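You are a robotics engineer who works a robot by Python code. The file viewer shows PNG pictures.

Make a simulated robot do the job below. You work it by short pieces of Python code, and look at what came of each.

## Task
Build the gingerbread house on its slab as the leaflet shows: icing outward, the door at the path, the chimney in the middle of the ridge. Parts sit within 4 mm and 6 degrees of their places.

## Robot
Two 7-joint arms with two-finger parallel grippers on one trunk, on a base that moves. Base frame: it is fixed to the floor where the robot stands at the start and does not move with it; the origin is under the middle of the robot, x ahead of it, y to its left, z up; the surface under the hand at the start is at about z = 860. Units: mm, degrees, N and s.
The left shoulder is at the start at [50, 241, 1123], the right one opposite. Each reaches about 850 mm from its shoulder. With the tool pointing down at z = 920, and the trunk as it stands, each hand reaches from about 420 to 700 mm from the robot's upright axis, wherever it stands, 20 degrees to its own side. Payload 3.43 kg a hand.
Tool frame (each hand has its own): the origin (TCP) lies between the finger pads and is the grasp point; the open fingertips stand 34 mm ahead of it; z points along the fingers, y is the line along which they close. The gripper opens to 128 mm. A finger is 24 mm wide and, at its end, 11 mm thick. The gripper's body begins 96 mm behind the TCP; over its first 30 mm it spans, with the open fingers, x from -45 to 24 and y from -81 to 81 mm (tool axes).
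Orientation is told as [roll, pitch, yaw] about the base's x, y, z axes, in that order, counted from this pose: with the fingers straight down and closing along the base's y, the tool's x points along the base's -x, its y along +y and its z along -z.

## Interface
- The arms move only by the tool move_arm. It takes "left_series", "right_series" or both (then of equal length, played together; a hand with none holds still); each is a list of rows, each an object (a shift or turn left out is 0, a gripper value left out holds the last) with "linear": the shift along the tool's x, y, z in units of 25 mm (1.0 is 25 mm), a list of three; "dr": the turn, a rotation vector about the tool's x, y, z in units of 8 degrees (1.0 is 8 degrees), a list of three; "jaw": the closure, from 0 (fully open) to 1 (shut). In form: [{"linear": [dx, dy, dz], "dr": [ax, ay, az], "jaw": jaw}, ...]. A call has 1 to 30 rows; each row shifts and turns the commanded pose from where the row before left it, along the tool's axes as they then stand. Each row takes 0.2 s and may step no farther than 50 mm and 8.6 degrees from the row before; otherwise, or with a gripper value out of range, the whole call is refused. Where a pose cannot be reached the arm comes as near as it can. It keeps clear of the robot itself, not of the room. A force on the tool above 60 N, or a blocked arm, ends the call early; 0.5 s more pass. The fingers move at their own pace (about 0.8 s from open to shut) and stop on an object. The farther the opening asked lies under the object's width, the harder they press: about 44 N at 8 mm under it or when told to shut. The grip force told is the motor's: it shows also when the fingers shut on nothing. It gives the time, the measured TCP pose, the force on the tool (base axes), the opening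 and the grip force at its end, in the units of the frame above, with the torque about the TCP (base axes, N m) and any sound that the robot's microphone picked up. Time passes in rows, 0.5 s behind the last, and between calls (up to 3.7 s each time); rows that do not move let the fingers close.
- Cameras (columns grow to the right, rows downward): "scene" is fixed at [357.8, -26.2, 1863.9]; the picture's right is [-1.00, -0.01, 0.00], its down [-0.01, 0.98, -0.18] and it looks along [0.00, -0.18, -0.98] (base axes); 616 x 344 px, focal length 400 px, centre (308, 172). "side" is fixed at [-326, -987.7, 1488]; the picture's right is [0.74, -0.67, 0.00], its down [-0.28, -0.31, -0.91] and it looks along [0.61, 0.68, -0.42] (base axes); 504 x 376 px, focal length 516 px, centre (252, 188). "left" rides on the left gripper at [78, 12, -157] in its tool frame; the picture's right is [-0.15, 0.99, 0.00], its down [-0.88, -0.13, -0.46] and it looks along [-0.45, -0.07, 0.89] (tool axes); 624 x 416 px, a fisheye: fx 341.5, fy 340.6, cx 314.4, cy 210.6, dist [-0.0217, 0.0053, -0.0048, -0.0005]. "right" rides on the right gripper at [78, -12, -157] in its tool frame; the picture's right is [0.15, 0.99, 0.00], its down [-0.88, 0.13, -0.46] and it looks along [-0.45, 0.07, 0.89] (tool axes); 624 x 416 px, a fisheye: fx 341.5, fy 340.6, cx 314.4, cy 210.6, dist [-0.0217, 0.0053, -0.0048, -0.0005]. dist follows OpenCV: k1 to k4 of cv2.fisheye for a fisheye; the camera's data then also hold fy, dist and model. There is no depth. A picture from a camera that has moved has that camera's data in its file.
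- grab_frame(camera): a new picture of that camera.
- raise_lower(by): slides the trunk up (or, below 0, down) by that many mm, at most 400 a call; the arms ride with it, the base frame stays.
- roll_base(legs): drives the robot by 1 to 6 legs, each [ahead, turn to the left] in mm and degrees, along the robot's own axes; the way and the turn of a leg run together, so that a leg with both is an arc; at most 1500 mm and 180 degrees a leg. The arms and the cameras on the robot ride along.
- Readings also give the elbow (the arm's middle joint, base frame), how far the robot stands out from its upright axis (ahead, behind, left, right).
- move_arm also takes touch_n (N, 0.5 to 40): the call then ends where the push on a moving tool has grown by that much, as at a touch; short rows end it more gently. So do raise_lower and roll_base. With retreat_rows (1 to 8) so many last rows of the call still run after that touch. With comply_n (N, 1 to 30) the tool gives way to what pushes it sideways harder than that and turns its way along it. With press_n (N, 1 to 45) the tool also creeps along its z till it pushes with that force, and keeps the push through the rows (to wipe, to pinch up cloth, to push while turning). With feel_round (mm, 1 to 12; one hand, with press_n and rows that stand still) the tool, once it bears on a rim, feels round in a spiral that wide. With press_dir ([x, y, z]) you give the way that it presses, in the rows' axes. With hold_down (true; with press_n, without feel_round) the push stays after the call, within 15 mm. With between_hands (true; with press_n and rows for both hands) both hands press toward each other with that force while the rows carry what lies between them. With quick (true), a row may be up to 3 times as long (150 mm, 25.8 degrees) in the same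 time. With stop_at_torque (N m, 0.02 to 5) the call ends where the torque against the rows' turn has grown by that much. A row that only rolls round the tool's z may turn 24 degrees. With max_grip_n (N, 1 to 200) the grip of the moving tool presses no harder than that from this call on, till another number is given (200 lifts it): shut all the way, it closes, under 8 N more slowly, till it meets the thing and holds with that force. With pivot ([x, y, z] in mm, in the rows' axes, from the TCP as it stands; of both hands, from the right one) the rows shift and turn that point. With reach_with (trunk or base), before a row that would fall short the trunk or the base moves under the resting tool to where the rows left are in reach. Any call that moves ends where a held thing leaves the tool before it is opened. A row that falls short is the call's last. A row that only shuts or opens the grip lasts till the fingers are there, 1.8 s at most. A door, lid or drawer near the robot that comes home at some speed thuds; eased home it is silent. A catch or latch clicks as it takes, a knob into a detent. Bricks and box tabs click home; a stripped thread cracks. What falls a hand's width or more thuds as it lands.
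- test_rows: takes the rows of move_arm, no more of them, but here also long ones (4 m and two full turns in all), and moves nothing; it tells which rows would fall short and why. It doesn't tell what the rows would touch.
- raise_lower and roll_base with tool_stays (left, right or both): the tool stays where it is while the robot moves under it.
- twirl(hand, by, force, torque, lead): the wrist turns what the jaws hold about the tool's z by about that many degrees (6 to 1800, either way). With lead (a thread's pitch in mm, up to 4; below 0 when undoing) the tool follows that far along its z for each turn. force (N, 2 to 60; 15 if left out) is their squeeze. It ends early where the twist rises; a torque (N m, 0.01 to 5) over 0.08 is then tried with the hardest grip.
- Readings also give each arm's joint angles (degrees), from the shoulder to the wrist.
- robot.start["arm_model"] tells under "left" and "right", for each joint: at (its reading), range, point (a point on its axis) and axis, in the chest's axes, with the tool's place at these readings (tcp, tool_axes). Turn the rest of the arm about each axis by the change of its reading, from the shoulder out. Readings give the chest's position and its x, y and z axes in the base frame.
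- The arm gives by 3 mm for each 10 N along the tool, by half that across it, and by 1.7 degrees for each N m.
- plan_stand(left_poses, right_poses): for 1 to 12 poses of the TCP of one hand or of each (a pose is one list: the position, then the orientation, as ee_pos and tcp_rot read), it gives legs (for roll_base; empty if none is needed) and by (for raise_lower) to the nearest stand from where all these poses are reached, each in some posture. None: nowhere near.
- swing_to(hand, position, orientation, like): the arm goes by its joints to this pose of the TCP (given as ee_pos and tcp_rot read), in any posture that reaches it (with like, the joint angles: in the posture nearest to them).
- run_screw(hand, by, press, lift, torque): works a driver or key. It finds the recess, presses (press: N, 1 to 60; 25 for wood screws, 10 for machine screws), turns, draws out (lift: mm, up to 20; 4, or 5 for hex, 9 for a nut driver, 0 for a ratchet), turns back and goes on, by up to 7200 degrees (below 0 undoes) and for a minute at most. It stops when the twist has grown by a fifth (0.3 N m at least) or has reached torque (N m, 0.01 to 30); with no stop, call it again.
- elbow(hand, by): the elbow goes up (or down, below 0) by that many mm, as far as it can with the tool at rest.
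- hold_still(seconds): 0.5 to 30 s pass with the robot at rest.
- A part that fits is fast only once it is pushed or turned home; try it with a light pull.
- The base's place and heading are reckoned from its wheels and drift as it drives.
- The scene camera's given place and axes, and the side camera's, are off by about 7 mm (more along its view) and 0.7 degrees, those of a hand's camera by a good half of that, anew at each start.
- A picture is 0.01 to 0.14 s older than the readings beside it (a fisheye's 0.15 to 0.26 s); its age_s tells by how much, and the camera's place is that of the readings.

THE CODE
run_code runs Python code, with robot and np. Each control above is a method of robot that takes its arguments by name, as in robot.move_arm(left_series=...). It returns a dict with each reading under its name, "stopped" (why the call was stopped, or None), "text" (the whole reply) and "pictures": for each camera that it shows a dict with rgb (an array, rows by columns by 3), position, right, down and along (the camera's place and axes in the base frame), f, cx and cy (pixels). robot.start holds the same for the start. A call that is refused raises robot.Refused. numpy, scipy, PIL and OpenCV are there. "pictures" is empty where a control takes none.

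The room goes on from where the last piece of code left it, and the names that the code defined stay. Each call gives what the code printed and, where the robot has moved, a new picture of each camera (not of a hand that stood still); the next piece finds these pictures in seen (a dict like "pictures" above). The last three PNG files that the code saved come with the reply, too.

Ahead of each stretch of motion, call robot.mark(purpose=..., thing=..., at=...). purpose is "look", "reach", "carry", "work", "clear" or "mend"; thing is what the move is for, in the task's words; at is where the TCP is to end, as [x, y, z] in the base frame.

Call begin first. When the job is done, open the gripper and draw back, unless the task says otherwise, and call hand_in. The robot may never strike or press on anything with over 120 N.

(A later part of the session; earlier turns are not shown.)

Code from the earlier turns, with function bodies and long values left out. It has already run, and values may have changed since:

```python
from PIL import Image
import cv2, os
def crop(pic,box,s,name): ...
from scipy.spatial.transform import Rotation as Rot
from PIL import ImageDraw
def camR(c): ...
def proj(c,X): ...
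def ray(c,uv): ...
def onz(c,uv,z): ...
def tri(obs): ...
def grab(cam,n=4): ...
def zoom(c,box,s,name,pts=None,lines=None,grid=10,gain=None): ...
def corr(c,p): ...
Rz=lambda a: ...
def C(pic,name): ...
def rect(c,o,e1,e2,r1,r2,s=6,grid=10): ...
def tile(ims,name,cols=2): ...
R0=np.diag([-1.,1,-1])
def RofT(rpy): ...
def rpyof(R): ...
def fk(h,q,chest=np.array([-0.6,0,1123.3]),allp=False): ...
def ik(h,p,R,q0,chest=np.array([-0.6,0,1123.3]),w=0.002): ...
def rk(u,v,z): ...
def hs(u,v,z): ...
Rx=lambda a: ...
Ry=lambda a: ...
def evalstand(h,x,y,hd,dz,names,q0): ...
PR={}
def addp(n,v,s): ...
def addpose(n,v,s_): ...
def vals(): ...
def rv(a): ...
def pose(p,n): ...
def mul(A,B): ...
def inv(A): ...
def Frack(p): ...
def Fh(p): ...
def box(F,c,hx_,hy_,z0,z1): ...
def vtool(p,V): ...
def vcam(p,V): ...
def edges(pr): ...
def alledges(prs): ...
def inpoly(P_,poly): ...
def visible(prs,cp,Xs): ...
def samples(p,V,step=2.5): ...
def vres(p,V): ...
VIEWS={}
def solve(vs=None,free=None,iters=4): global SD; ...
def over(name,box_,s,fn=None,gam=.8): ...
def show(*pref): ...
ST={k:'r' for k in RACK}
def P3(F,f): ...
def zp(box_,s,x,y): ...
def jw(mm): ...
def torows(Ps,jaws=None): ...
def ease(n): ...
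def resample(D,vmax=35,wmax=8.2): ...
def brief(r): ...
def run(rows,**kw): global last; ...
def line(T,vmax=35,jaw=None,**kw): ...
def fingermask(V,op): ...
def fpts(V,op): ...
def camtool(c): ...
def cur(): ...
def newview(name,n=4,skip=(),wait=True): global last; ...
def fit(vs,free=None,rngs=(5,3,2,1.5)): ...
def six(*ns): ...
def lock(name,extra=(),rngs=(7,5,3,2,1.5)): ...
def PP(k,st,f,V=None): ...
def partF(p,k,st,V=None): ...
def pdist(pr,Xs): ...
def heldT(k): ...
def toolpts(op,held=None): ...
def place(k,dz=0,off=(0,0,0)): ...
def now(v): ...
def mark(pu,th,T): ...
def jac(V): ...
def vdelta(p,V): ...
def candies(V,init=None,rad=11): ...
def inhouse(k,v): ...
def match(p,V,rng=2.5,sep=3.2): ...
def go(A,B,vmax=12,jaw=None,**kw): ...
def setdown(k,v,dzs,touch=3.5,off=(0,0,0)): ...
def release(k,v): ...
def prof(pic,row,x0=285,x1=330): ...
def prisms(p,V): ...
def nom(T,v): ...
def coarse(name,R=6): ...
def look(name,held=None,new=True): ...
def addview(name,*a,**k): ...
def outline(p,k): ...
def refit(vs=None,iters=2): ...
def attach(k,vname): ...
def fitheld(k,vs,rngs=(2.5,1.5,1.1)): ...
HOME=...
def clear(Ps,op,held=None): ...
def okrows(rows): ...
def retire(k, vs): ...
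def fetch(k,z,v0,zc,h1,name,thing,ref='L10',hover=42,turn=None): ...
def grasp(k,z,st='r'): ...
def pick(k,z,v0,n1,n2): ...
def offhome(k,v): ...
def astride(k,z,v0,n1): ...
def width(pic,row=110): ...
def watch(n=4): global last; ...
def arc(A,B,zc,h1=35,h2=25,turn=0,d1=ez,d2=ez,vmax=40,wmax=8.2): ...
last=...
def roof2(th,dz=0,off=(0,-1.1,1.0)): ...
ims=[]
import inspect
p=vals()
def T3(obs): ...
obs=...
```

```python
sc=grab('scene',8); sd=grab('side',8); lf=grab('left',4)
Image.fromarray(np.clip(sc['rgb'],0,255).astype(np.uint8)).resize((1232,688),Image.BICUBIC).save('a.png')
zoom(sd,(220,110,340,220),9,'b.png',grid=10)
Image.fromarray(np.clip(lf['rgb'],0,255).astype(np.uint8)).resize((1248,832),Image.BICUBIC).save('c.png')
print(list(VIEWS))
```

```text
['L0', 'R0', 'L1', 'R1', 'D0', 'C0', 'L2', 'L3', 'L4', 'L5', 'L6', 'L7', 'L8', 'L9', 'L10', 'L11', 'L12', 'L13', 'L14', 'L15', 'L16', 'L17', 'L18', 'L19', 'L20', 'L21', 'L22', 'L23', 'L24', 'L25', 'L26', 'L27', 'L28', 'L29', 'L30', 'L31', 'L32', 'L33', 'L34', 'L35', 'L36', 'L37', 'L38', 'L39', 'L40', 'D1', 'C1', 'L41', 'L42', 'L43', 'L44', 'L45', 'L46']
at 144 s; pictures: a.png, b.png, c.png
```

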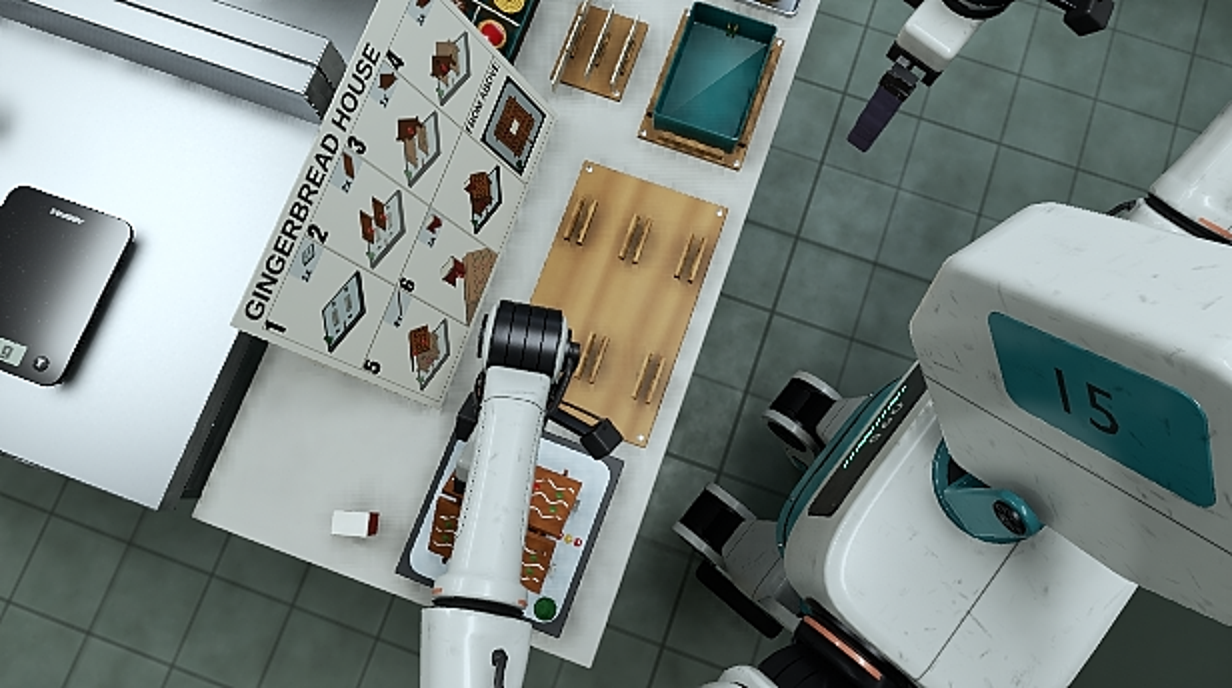

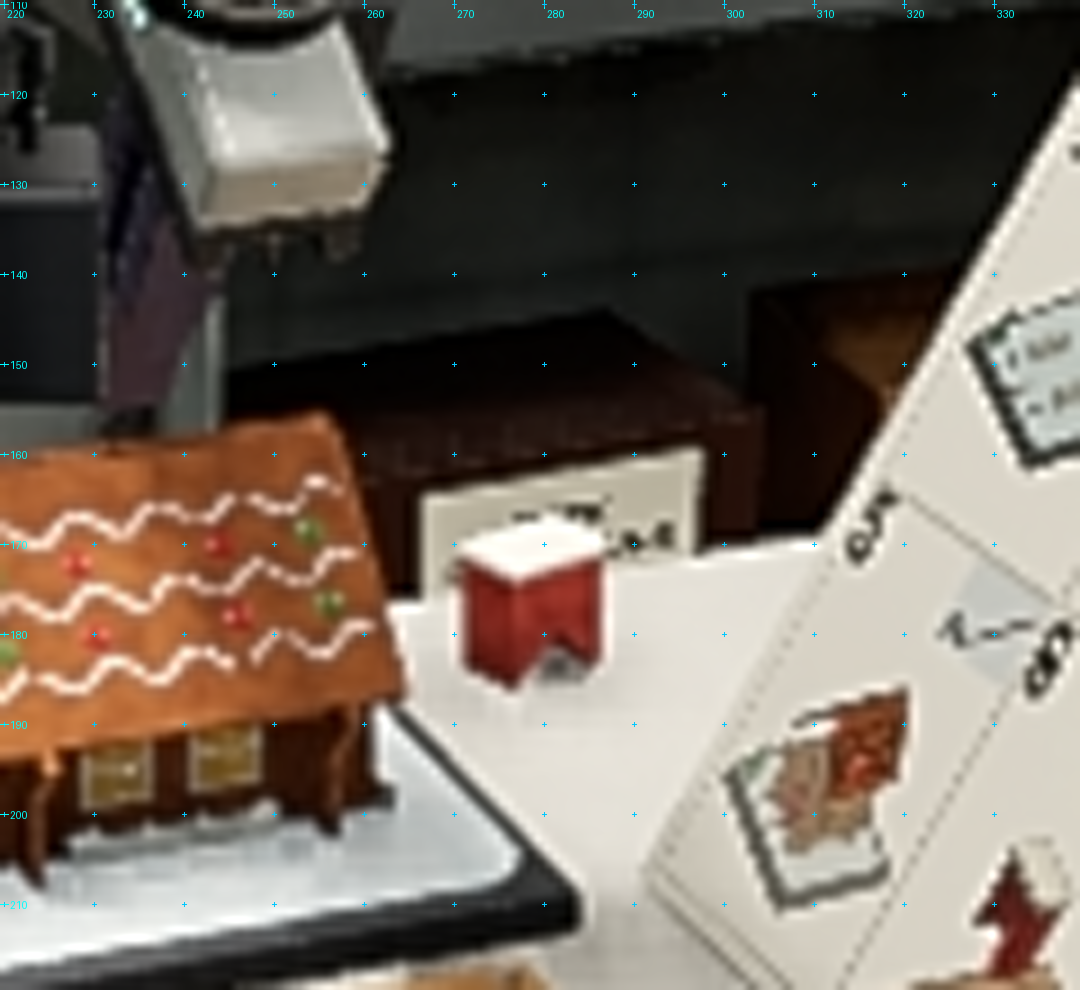

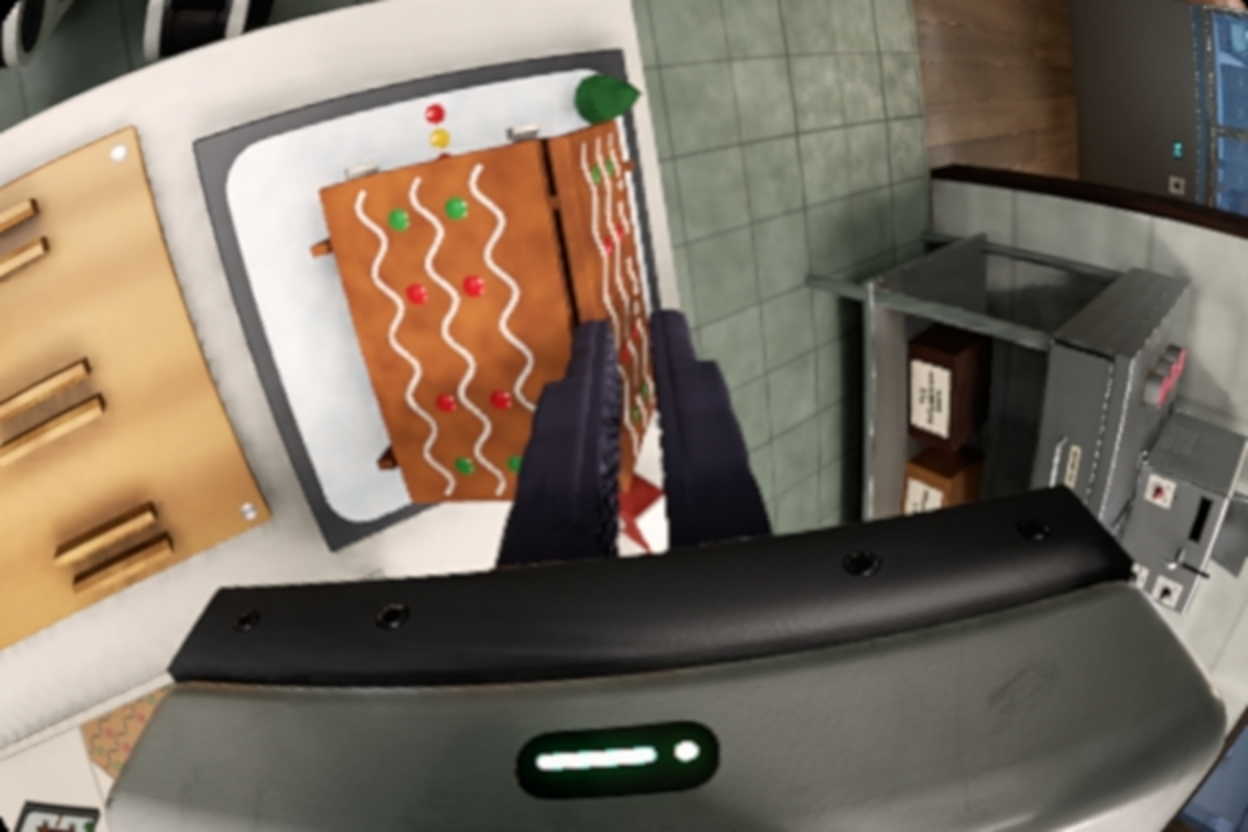

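```python
_ol2=outline; _pr2=prisms
def outline(p,k):
    if k[0]=='K':
        return np.array([(-p['kL'],0),(-p['kN'],0),(0,p['kA']),(p['kN'],0),(p['kL'],0),(p['kL'],p['kH']),(-p['kL'],p['kH'])]),p['thK']
    return _ol2(p,k)
def prisms(p,V):
    out=_pr2(p,V)
    if 'K' in out:
        o=p['kO']; out['Kc']=(out['K'][0],np.array([(-p['kL']-o,p['kH']),(p['kL']+o,p['kH']),(p['kL']+o,p['kH']+p['kC']),(-p['kL']-o,p['kH']+p['kC'])]),p['thK']+2*o)
    return out
for n,v,s_ in [('kL',20,1.5),('kN',15,3),('kA',15,3),('kH',40,2),('thK',26,1.5),('kC',4,1.5),('kO',0.05,.5)]: addp(n,v,s_)
p=vals()
Tk=(np.array([665,18,864.5]),Rz(-2+90)); G=mul(inv(Frack(p)),Tk)
addpose('Kr',[*G[0],*Rot.from_matrix(G[1]).as_rotvec(degrees=True)],[3,3,1.5,.2,.2,4])
print(G[0],Frack(p)[0],Fh(p)[0],p['hT'])
ST['K']='r'
vis=[]
for n,V in VIEWS.items():
    c=vcam(p,V); X=Tk[0]+[0,0,22]; uv=proj(c,X)[0]; h,w=V['pic']['rgb'].shape[:2]
    if (X-c['position'])@c['along']>20 and 15<uv[0]<w-15 and 15<uv[1]<h-15 and not V['mask'][int(uv[1]),int(uv[0])]:
        vis.append((n,uv)); V['state']['K']='r'
print([(n,np.round(uv)) for n,uv in vis])
def kt(names,r=50,s=4,fn='a.png',cols=4):
    ims=[]
    for n in names:
        V=VIEWS[n]; h,w=V['pic']['rgb'].shape[:2]; F=partF(vals(),'K',V['state']['K'],V)
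        uv=proj(vcam(vals(),V),F[0]+F[1]@[0,0,22])[0]; rr=r if V['cam'] in('left','right') else r//2
        x0=int(np.clip(uv[0]-rr,0,w-2*rr)); y0=int(np.clip(uv[1]-rr,0,h-2*rr))
        im=over(n,(x0,y0,x0+2*rr,y0+2*rr),s*r//rr); ImageDraw.Draw(im).text((4,4),n,fill=(255,0,255)); ims.append(im)
    W=ims[0].size[0]; out=Image.new('RGB',(W*min(cols,len(ims)),W*(-(-len(ims)//cols))))
    for i,im in enumerate(ims): out.paste(im,(W*(i%cols),W*(i//cols)))
    out.save(fn)
kt([n for n,_ in vis][:20],50,3,cols=5)
```

```text
[195.06 363.69  -6.2 ] [ 366.96 -267.47  870.7 ] [482.44   5.54 878.07] 14.831861206749545
[('L1', array([579., 169.])), ('D0', array([278., 177.])), ('C0', array([177., 261.])), ('L22', array([431.,  45.])), ('L23', array([441.,  42.])), ('L24', array([458.,  44.])), ('L25', array([458.,  44.])), ('L29', array([151., 218.])), ('L30', array([139., 234.])), ('L31', array([122., 252.])), ('L32', array([124., 253.])), ('D1', array([278., 177.])), ('C1', array([177., 261.])), ('L46', array([323., 258.]))]
at 144 s; pictures: a.png
```

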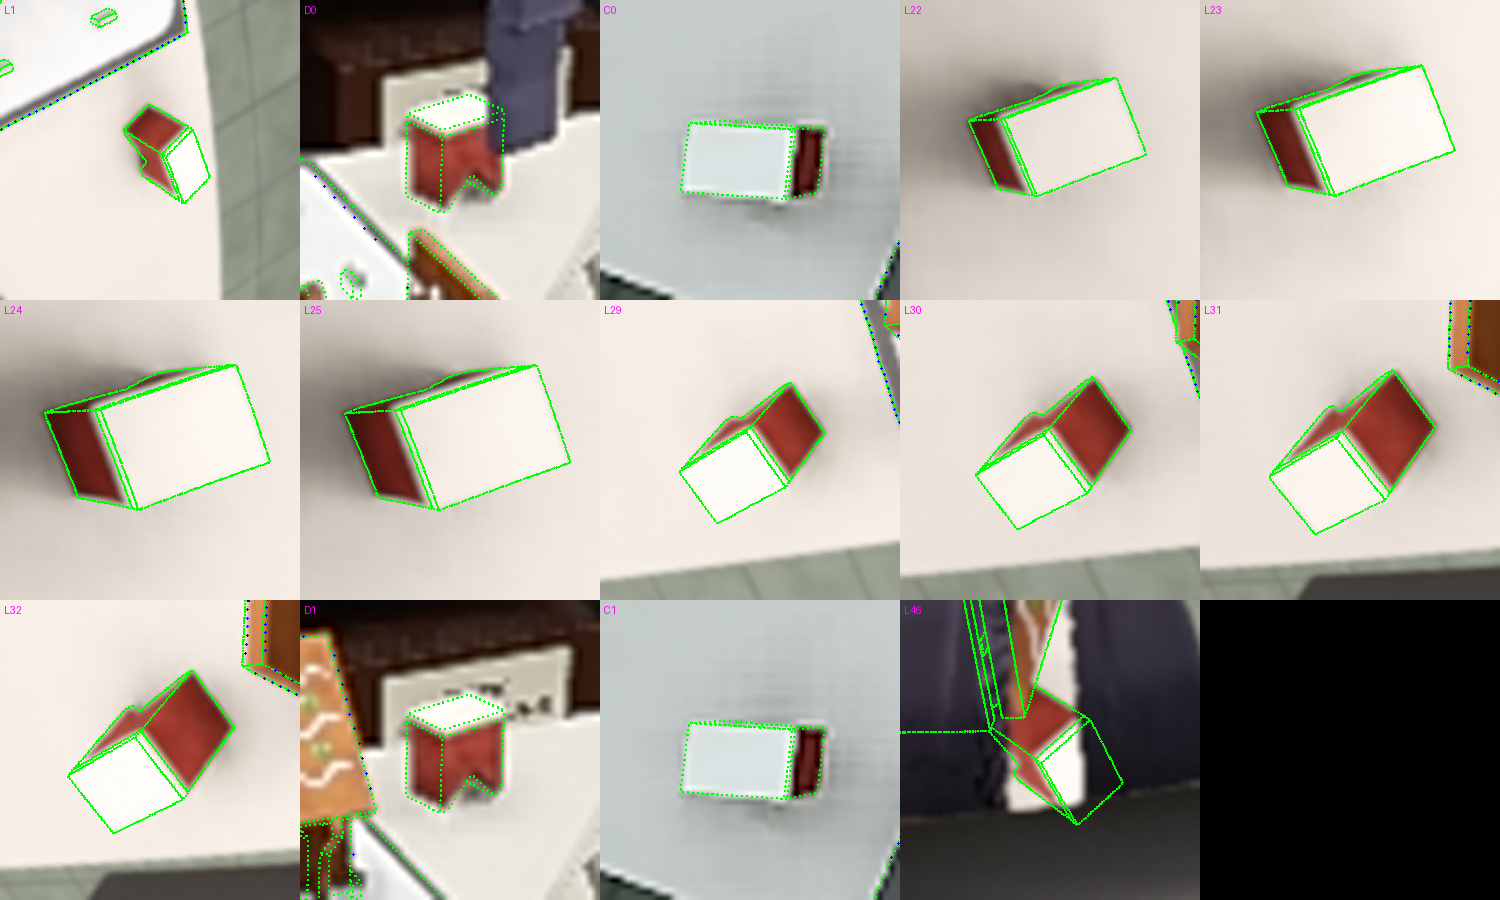

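```python
KV=['L1','L22','L23','L25','L29','L30','L32','D1','C1']
for n,_ in vis:
    if n not in KV: VIEWS[n]['state'].pop('K')
KP=['kL','kN','kA','kH','thK','kC','kO']
for rng in (2.5,2,1.5):
    for n in KV:
        V=VIEWS[n]; old=V.get('m'); match(vals(),V,rng,1.6); new=V['m']; sel=np.array([k[0]=='K' for k in new[4]])
        if old is None: V['m']=tuple(a[sel] for a in new)
        else:
            so=np.array([k[0]!='K' for k in old[4]]); V['m']=tuple(np.concatenate([a[so],b[sel]]) for a,b in zip(old,new))
    r=solve(KV,six('Kr')+KP,2)
print(r); print({k:(round(PR[k][0],2),round(SD[k],2)) for k in KP})
FK=partF(vals(),'K','r'); print(FK[0],Rot.from_matrix(FK[1]).as_euler('xyz',degrees=True))
kt(KV,40,5,cols=3)
p=vals(); print({k:round(p[k],2) for k in p if '_' not in k})
for k in ('RL','RR'):
    F=mul(inv(Fh(p)),partF(p,k,'h')); A,B=edges((F,)+outline(p,k)[:1]+(p['th'+k],)); print(k,A[:8])
```

```text
{'L1': (556, 0.11), 'L22': (464, 0.11), 'L23': (508, 0.12), 'L25': (583, 0.13), 'L29': (567, 0.13), 'L30': (638, 0.15), 'L32': (676, 0.2), 'D1': (86, 0.3), 'C1': (230, 0.2)}
{'kL': (np.float64(19.68), np.float64(0.15)), 'kN': (np.float64(11.76), np.float64(1.54)), 'kA': (np.float64(16.29), np.float64(2.58)), 'kH': (np.float64(41.24), np.float64(0.51)), 'thK': (np.float64(25.0), np.float64(0.2)), 'kC': (np.float64(3.6), np.float64(0.75)), 'kO': (np.float64(0.29), np.float64(0.19))}
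[663.61  18.05 864.53] [ 0.03  0.03 86.4 ]
{'scene0': np.float64(-0.76), 'scene1': np.float64(1.43), 'scene2': np.float64(5.31), 'scene3': np.float64(0.01), 'scene4': np.float64(0.1), 'scene5': np.float64(-0.29), 'side0': np.float64(-2.72), 'side1': np.float64(-2.73), 'side2': np.float64(3.57), 'side3': np.float64(0.14), 'side4': np.float64(-0.09), 'side5': np.float64(-0.53), 'left0': np.float64(-2.17), 'left1': np.float64(5.92), 'left2': np.float64(-9.07), 'left3': np.float64(-0.06), 'left4': np.float64(0.14), 'left5': np.float64(0.31), 'right0': np.float64(9.87), 'right1': np.float64(0.99), 'right2': np.float64(-1.62), 'right3': np.float64(0.23), 'right4': np.float64(0.31), 'right5': np.float64(-0.26), 'bx': np.float64(-0.08), 'by': np.float64(-5.21), 'ba': np.float64(1.05), 'rx': np.float64(366.96), 'ry': np.float64(-267.47), 'rz': np.float64(870.7), 'ra': np.float64(-18.03), 'rD': np.float64(99.27), 'rW': np.float64(164.16), 'hx': np.float64(482.44), 'hy': np.float64(5.54), 'hz': np.float64(878.07), 'ha': np.float64(-19.15), 'hD': np.float64(104.38), 'hW': np.float64(109.28), 'hT': np.float64(14.83), 't': np.float64(6.67), 'wL': np.float64(64.63), 'wH': np.float64(60.0), 'wS': np.float64(44.84), 'wSw': np.float64(4.27), 'wSd': np.float64(30.3), 'gW': np.float64(57.87), 'gH': np.float64(105.7), 'gS': np.float64(39.72), 'gSw': np.float64(4.64), 'gSd': np.float64(31.29), 'gE': np.float64(61.88), 'gEz': np.float64(44.11), 'gk': np.float64(8.73), 'gkw': np.float64(7.89), 'fL': np.float64(67.86), 'fH': np.float64(85.63), 'ft': np.float64(6.6), 'cS': np.float64(39.8), 'cL': np.float64(31.0), 'cg': np.float64(4.3), 'cw': np.float64(5.0), 'cH': np.float64(8.0), 'eS': np.float64(65.8), 'k1': np.float64(-85.66), 'k2': np.float64(-73.86), 'k3': np.float64(-61.82), 'kz': np.float64(2.93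), 'kv': np.float64(-0.0), 'ftx': np.float64(10.14), 'fto': np.float64(0.87), 'dq0': np.float64(0.14), 'dq1': np.float64(0.47), 'dq2': np.float64(0.1), 'dq3': np.float64(0.38), 'dq4': np.float64(0.14), 'dq5': np.float64(0.2), 'dq6': np.float64(0.35), 'thWR': np.float64(5.07), 'thWL': np.float64(6.73), 'thGR': np.float64(4.64), 'thGL': np.float64(4.16), 'thRR': 6.1, 'thRL': 5.3, 'wc': np.float64(2.54), 'wcz': np.float64(2.16), 'sn': np.float64(2.43), 'kL': np.float64(19.68), 'kN': np.float64(11.76), 'kA': np.float64(16.29), 'kH': np.float64(41.24), 'thK': np.float64(25.0), 'kC': np.float64(3.6), 'kO': np.float64(0.29)}
RL [[-67.87 -67.07  51.97]
 [-67.97  -6.31 112.31]
 [ 67.74  -6.1  112.32]
 [ 67.84 -66.86  51.97]
 [-67.88 -63.33  48.21]
 [-67.97  -2.58 108.55]
 [ 67.74  -2.37 108.56]
 [ 67.83 -63.13  48.21]]
RR [[ 68.76  64.99  51.86]
 [ 68.76   4.44 112.41]
 [-66.96   4.44 112.41]
 [-66.96  64.99  51.86]
 [ 68.76  60.68  47.54]
 [ 68.76   0.13 108.09]
 [-66.96   0.13 108.09]
 [-66.96  60.68  47.54]]
at 144 s; pictures: a.png
```

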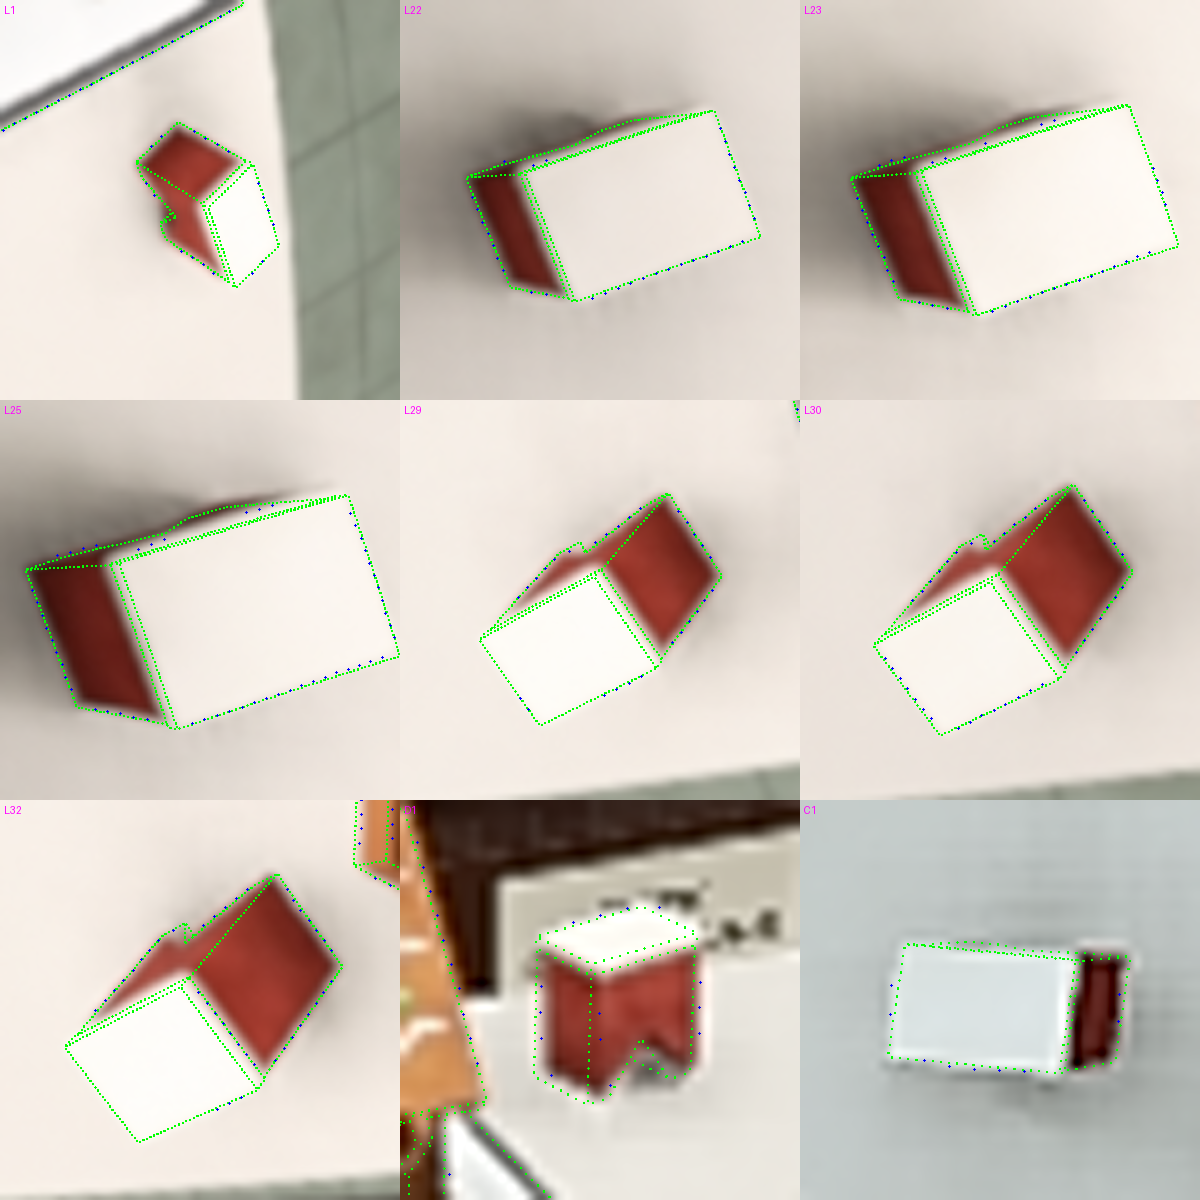

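```python
PR['kN'][0]=PR['kN'][1]=15.5; PR['kA'][0]=PR['kA'][1]=15.5; PR['kN'][2]=1.5; PR['kA'][2]=1.5; PR['kO'][1]=.8; PR['kO'][2]=1
FK=partF(vals(),'K','r'); yawK=Rot.from_matrix(FK[1]).as_euler('xyz',degrees=True)[2]-90
TIP=25.0   # fingertips this far above the chimney's foot
Gk=(FK[0]+[0,0,TIP+34],Rz(yawK)@R0)
print(rpyof(Gk[1]),Gk[0])
A=VIEWS['L46']['tcp']; print(A[0],rpyof(A[1]),now('L46')[0])
Hv=nom((Gk[0]+[0,0,38],Gk[1]),'L46')
Ps=arc(A,Hv,1062,h1=12,h2=40,d1=np.array([.5,0,.85]),vmax=32)
ops=[10.8]+[10.8 if i<len(Ps)*.4 else 48 for i in range(1,len(Ps))]
for T,o in zip(Ps,ops): print(T[0],rpyof(T[1]),o,end=' '); clear([T],o)
i0=ops.index(48)
rows=torows(Ps,[jw(48) if i==i0 else None for i in range(len(Ps))])
okrows(rows)
```

```text
[ 0.   0.  -3.6] [663.61  18.05 923.53]
[ 476.46  -14.08 1041.61] [ 34.35  -0.19 -19.43] [ 477.16  -10.95 1042.48]
[ 476.46  -14.08 1041.61] [ 34.35  -0.19 -19.43] 10.8 RL:16
[ 481.21  -14.08 1050.62] [ 34.35  -0.19 -19.43] 10.8 RL:24
[ 497.71  -11.59 1059.06] [ 31.49  -0.53 -18.16] 10.8 RL:31
[ 527.83   -6.67 1060.91] [ 25.83  -1.03 -15.61] 10.8 RR:33
[ 558.01   -1.73 1061.02] [ 20.13  -1.28 -13.01] 10.8 RR:34
[ 588.16    3.2  1059.62] [ 14.44  -1.26 -10.41] 48 RR:37
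[ 618.11    8.09 1055.87] [ 8.8  -0.99 -7.83] 48 RR:60
[ 646.59   12.75 1046.24] [ 3.44 -0.5  -5.42] 48 RR:85
[ 663.53   15.52 1022.12] [ 0.27 -0.1  -4.01] 48 Kc:79
[664.59  15.69 991.59] [ 0.07 -0.07 -3.93] 48 Kc:49
[664.59  15.69 971.2 ] [ 0.07 -0.07 -3.93] 48 Kc:29
[664.59  15.69 961.01] [ 0.07 -0.07 -3.93] 48 Kc:20
11 every row is in reach
at 144 s; pictures: scene, side
```

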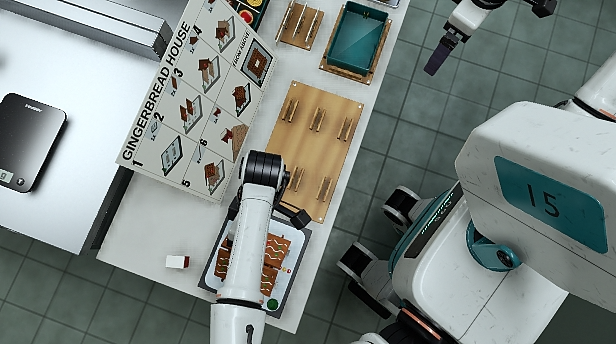

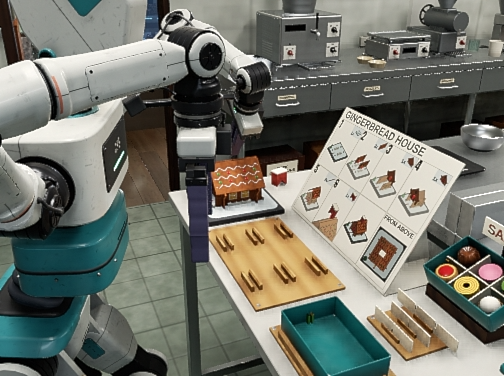

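```python
mark('reach','chimney',Gk)
run(rows)
V=look('L47')
print(now('L47')[0],rpyof(now('L47')[1]))
over('L47',(0,0,624,416),2,'a.png'); kt(['L47'],60,8,'b.png')
```

```text
t 146.4 pos [664.5, 16.3, 961.6] rot [-0.1, -0.1, -3.9] F [-0.9, -1.1, -0.5] T [-0.04, 0.0, 0.01] open 48.1 grip 0.1 
  q [119.5, 55.9, -122.0, 77.1, -72.9, 86.9, -129.5] chest [0.4, 0.6, 1124.8] base [0.8, -1.2, -38.4] stopped: None
  > left joints allow a turn about the tool's z of: [40.0, -300.0]
L47 tool [664.21  15.84 962.9 ] [-0.13 -0.13 -4.03] read [664.4, 16.3, 961.8] [-0.1, -0.1, -3.9] F [-0.02, -0.15, -0.14]
{'L47': (229, 0.26)}
L47_0=0.75±0.17  L47_1=0.13±0.20  L47_2=-1.67±0.31  L47_3=-0.02±0.15  L47_4=0.24±0.14  L47_5=-0.31±0.08
[663.18  17.61 961.54] [-0.39  0.4  -3.96]
at 147 s; pictures: scene, left, side, a.png, b.png
```

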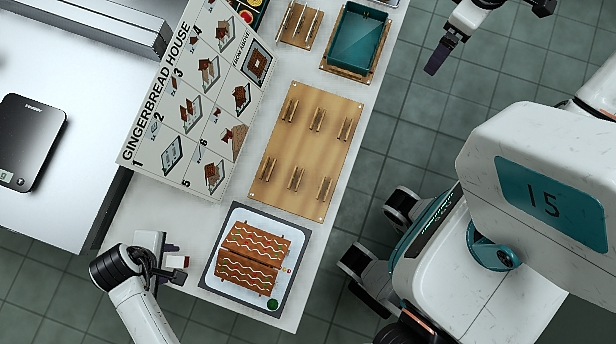

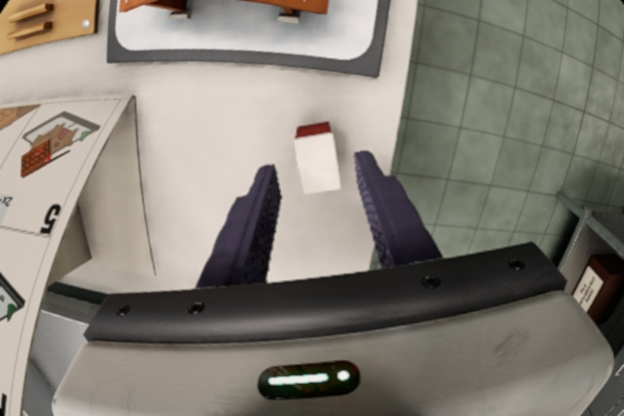

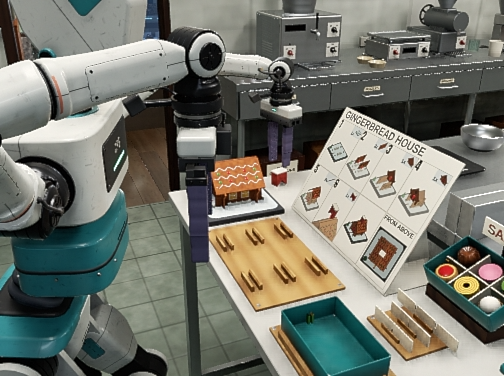

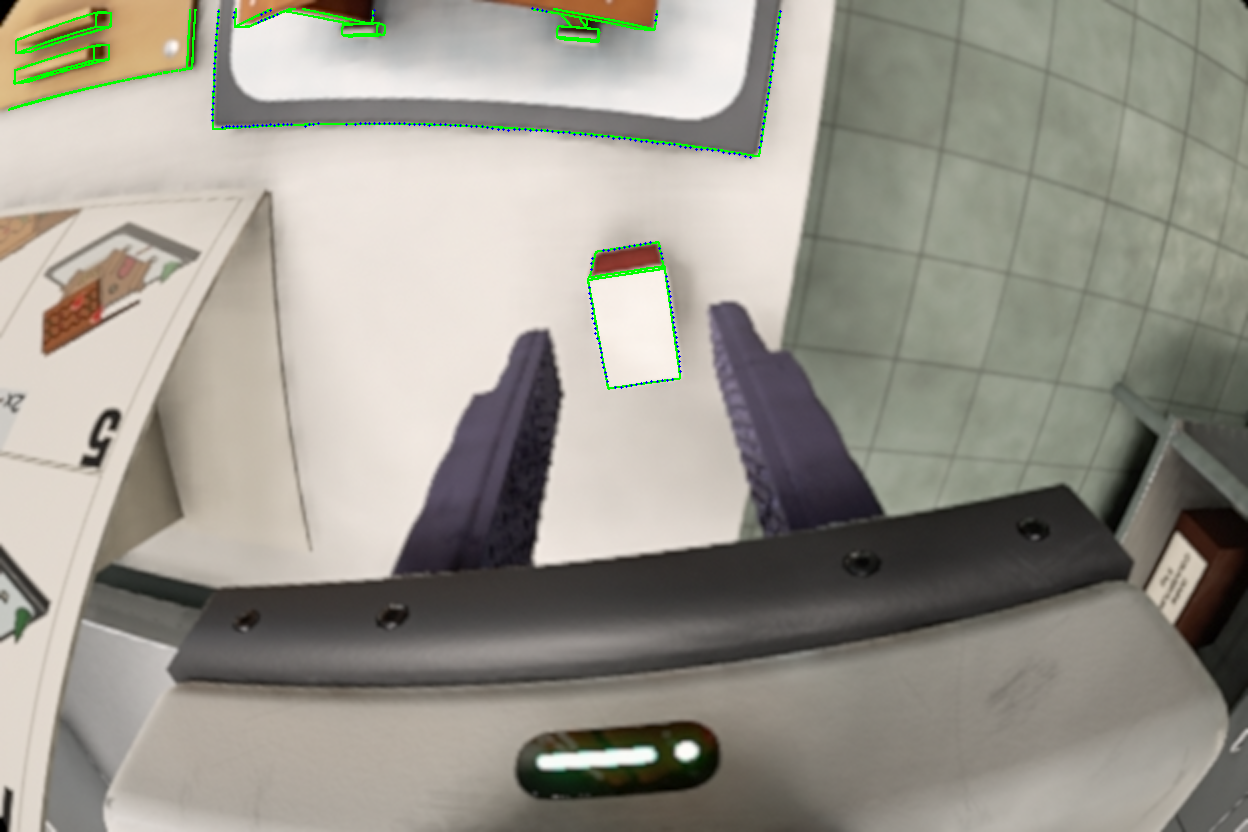

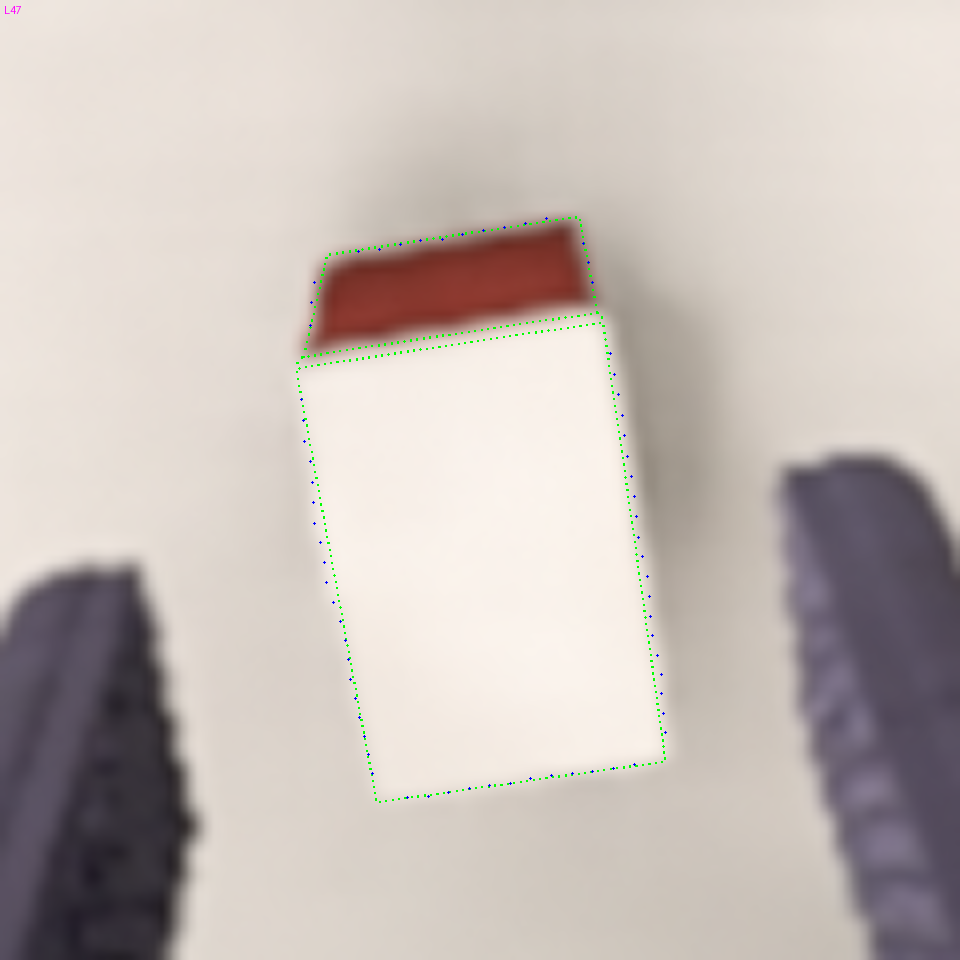

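```python
addview('C2','scene',grab('scene',10),ST); addview('D2','side',grab('side',10),ST)
TIP=24; Gk=(FK[0]+[0,0,TIP+34],Rz(yawK)@R0)
mark('reach','chimney',Gk)
go(now('L47'),Gk,14,jaw=jw(38))
V=look('L48'); print(now('L48')[0]-Gk[0],rpyof(now('L48')[1]))
kt(['L48'],80,6,'b.png')
```

```text
t 148.2 pos [666.9, 17.6, 922.7] rot [0.5, -0.5, -3.5] F [-0.3, 0.1, 0.4] T [0.01, 0.01, 0.0] open 38.2 grip 0.0 
  q [115.2, 56.5, -122.6, 78.4, -75.0, 82.2, -128.2] chest [0.4, 0.5, 1124.8] base [0.8, -1.2, -38.4] stopped: None
  > left joints allow a turn about the tool's z of: [40.0, -300.0]
L48 tool [666.59  16.66 922.83] [ 0.51 -0.54 -3.47] read [667.1, 17.8, 922.9] [0.4, -0.5, -3.5] F [-0.14, 0.18, 0.41]
{'L48': (232, 0.13)}
L48_0=-0.24±0.33  L48_1=-0.26±0.13  L48_2=-0.20±0.59  L48_3=0.36±0.19  L48_4=0.13±0.24  L48_5=-0.19±0.12
[ 0.95 -0.04  0.54] [ 0.65 -0.1  -3.25]
at 149 s; pictures: scene, left, side, b.png
```

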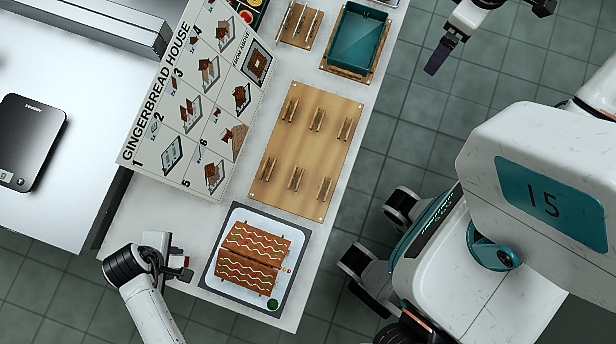

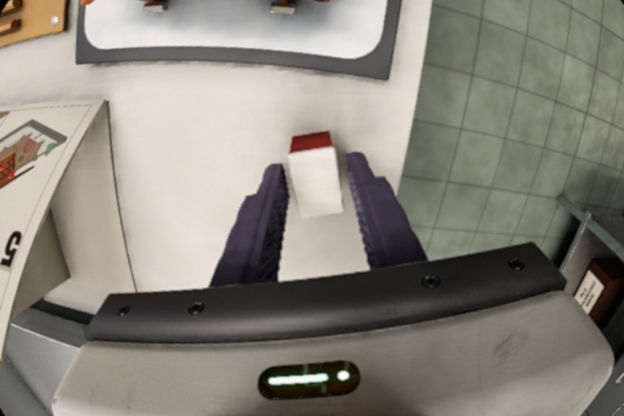

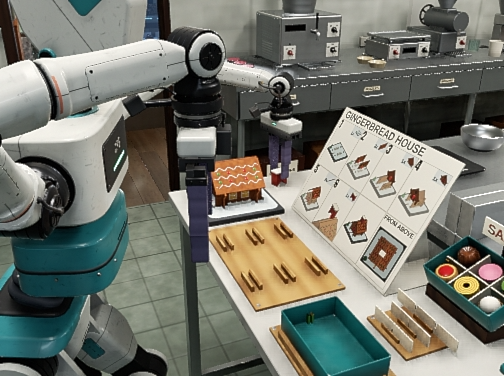

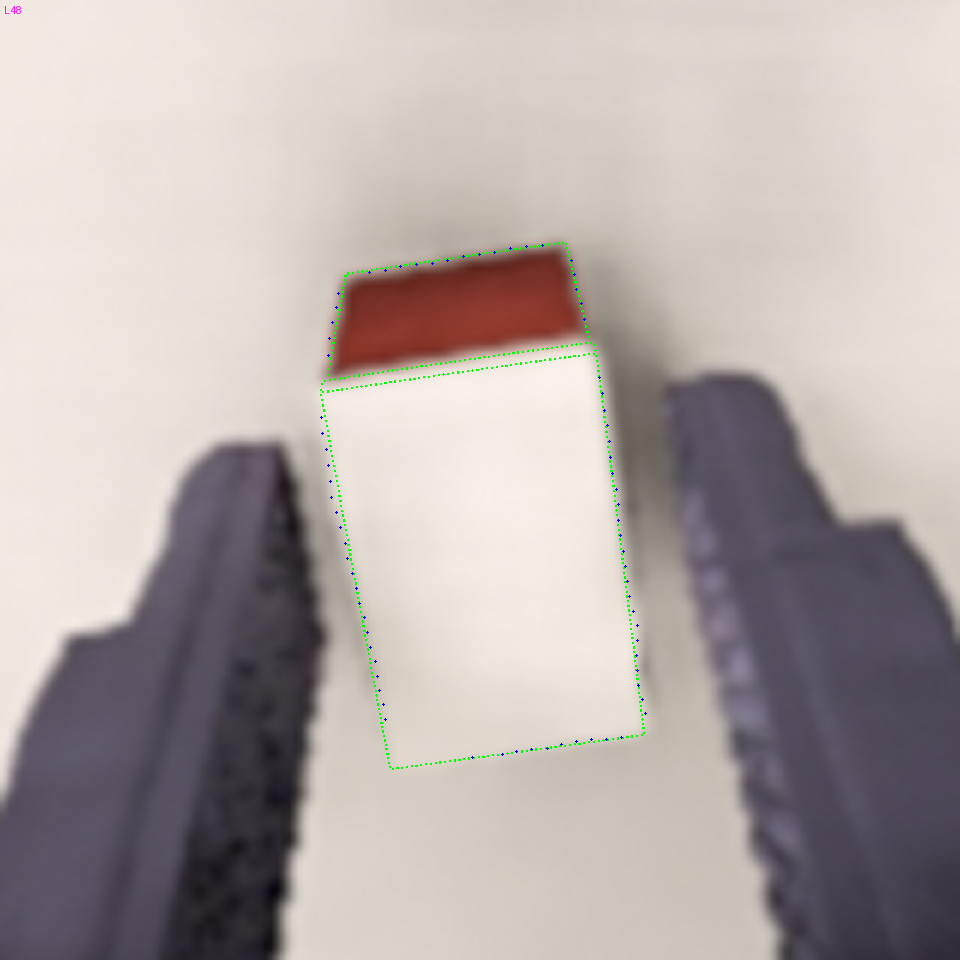

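```python
run([dict(jaw=1.0)],max_grip_n=4)
print(last['text'])
```

```text
t 150.3 pos [667.1, 17.9, 923.0] rot [0.4, -0.5, -3.5] F [-0.1, -0.6, 0.9] T [0.01, 0.04, 0.0] open 27.4 grip 4.7 
  q [115.3, 56.5, -122.6, 78.4, -75.0, 82.2, -128.2] chest [0.4, 0.6, 1124.8] base [0.8, -1.2, -38.4] stopped: None
  > left_mean force: [-0.12, 0.17, 0.12]
  > right_mean force: [0.12, 0.16, 0.17]
  > left joints allow a turn about the tool's z of: [40.0, -300.0]
time: 150.3
left_ee_pos: [667.1, 17.9, 923.0]
left_tcp_rot: [0.4, -0.5, -3.5]
left_wrist_force: [-0.1, -0.6, 0.9]
left_mean force: [-0.12, 0.17, 0.12]
left_wrist_torque: [0.01, 0.04, 0.0]
left_opening: 27.4
left_gripper_force: 4.7
left_joint angles: [115.3, 56.5, -122.6, 78.4, -75.0, 82.2, -128.2]
left_elbow: [480.6, 246.1, 1191.2]
right_ee_pos: [77.2, -433.4, 1133.7]
right_tcp_rot: [0.0, -0.1, -38.3]
right_wrist_force: [0.7, -0.2, 0.1]
right_mean force: [0.12, 0.16, 0.17]
right_wrist_torque: [-0.02, 0.01, -0.01]
right_opening: 128.0
right_gripper_force: 0.0
right_joint angles: [-6.7, 130.0, 35.7, 111.8, -43.5, 95.0, -140.5]
right_elbow: [-221.7, -426.4, 1328.6]
left joints allow a turn about the tool's z of: [40.0, -300.0]
trunk travel left (down, up): [-295.0, 106.0]
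robot x, y, heading: [0.8, -1.2, -38.4]
stands out: [570.0, 280.0, 558.0, 546.0]
chest position: [0.4, 0.6, 1124.8]
chest axes: [[0.7855, -0.6188, 0.0], [0.6188, 0.7855, 0.0], [0.0, 0.0, 1.0]]
at 150 s; pictures: scene, left, side
```

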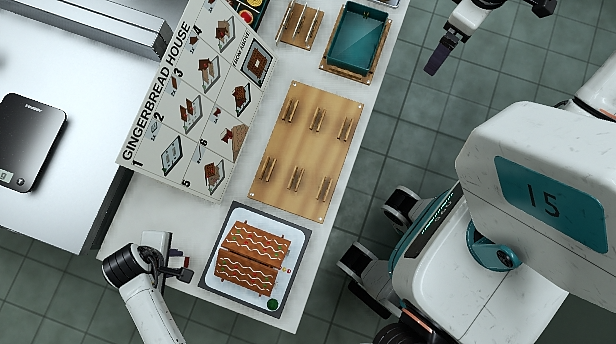

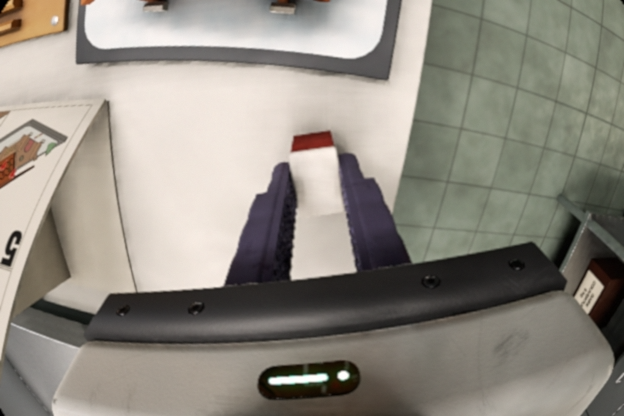

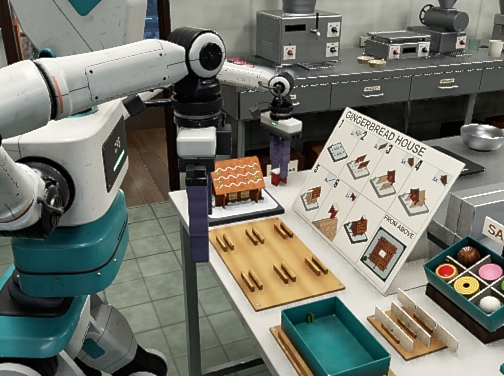

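```python
V=look('L49'); print(last['left_opening'],last['left_gripper_force'])
for rng in (2,1.5):
    for n in ('L46','C2','D2','L47','L48','L49'): match(vals(),VIEWS[n],rng,2.0)
    r=solve(['L46','C2','D2','L47','L48'],six('RRh','RLh'),2)
print(r)
for k in ('RL','RR'): inhouse(k,'C2')
kt(['L49'],80,6,'b.png')
over('C2',(190,190,320,325),8,'a.png'); over('D2',(200,140,300,225),10,'c.png')
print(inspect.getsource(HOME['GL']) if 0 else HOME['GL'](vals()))
```

```text
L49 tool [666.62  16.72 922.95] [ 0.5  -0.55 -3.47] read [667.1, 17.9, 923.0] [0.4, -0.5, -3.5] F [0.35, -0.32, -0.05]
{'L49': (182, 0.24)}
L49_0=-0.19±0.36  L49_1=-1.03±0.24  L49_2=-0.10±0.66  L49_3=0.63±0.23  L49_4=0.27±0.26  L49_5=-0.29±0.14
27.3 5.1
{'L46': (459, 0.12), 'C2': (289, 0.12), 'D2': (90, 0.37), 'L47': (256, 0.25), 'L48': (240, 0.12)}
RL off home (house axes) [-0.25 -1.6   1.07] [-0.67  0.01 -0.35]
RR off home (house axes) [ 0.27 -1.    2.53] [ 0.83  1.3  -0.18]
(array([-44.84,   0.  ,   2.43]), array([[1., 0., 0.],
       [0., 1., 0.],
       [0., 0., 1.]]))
at 151 s; pictures: scene, side, b.png, a.png, c.png
```

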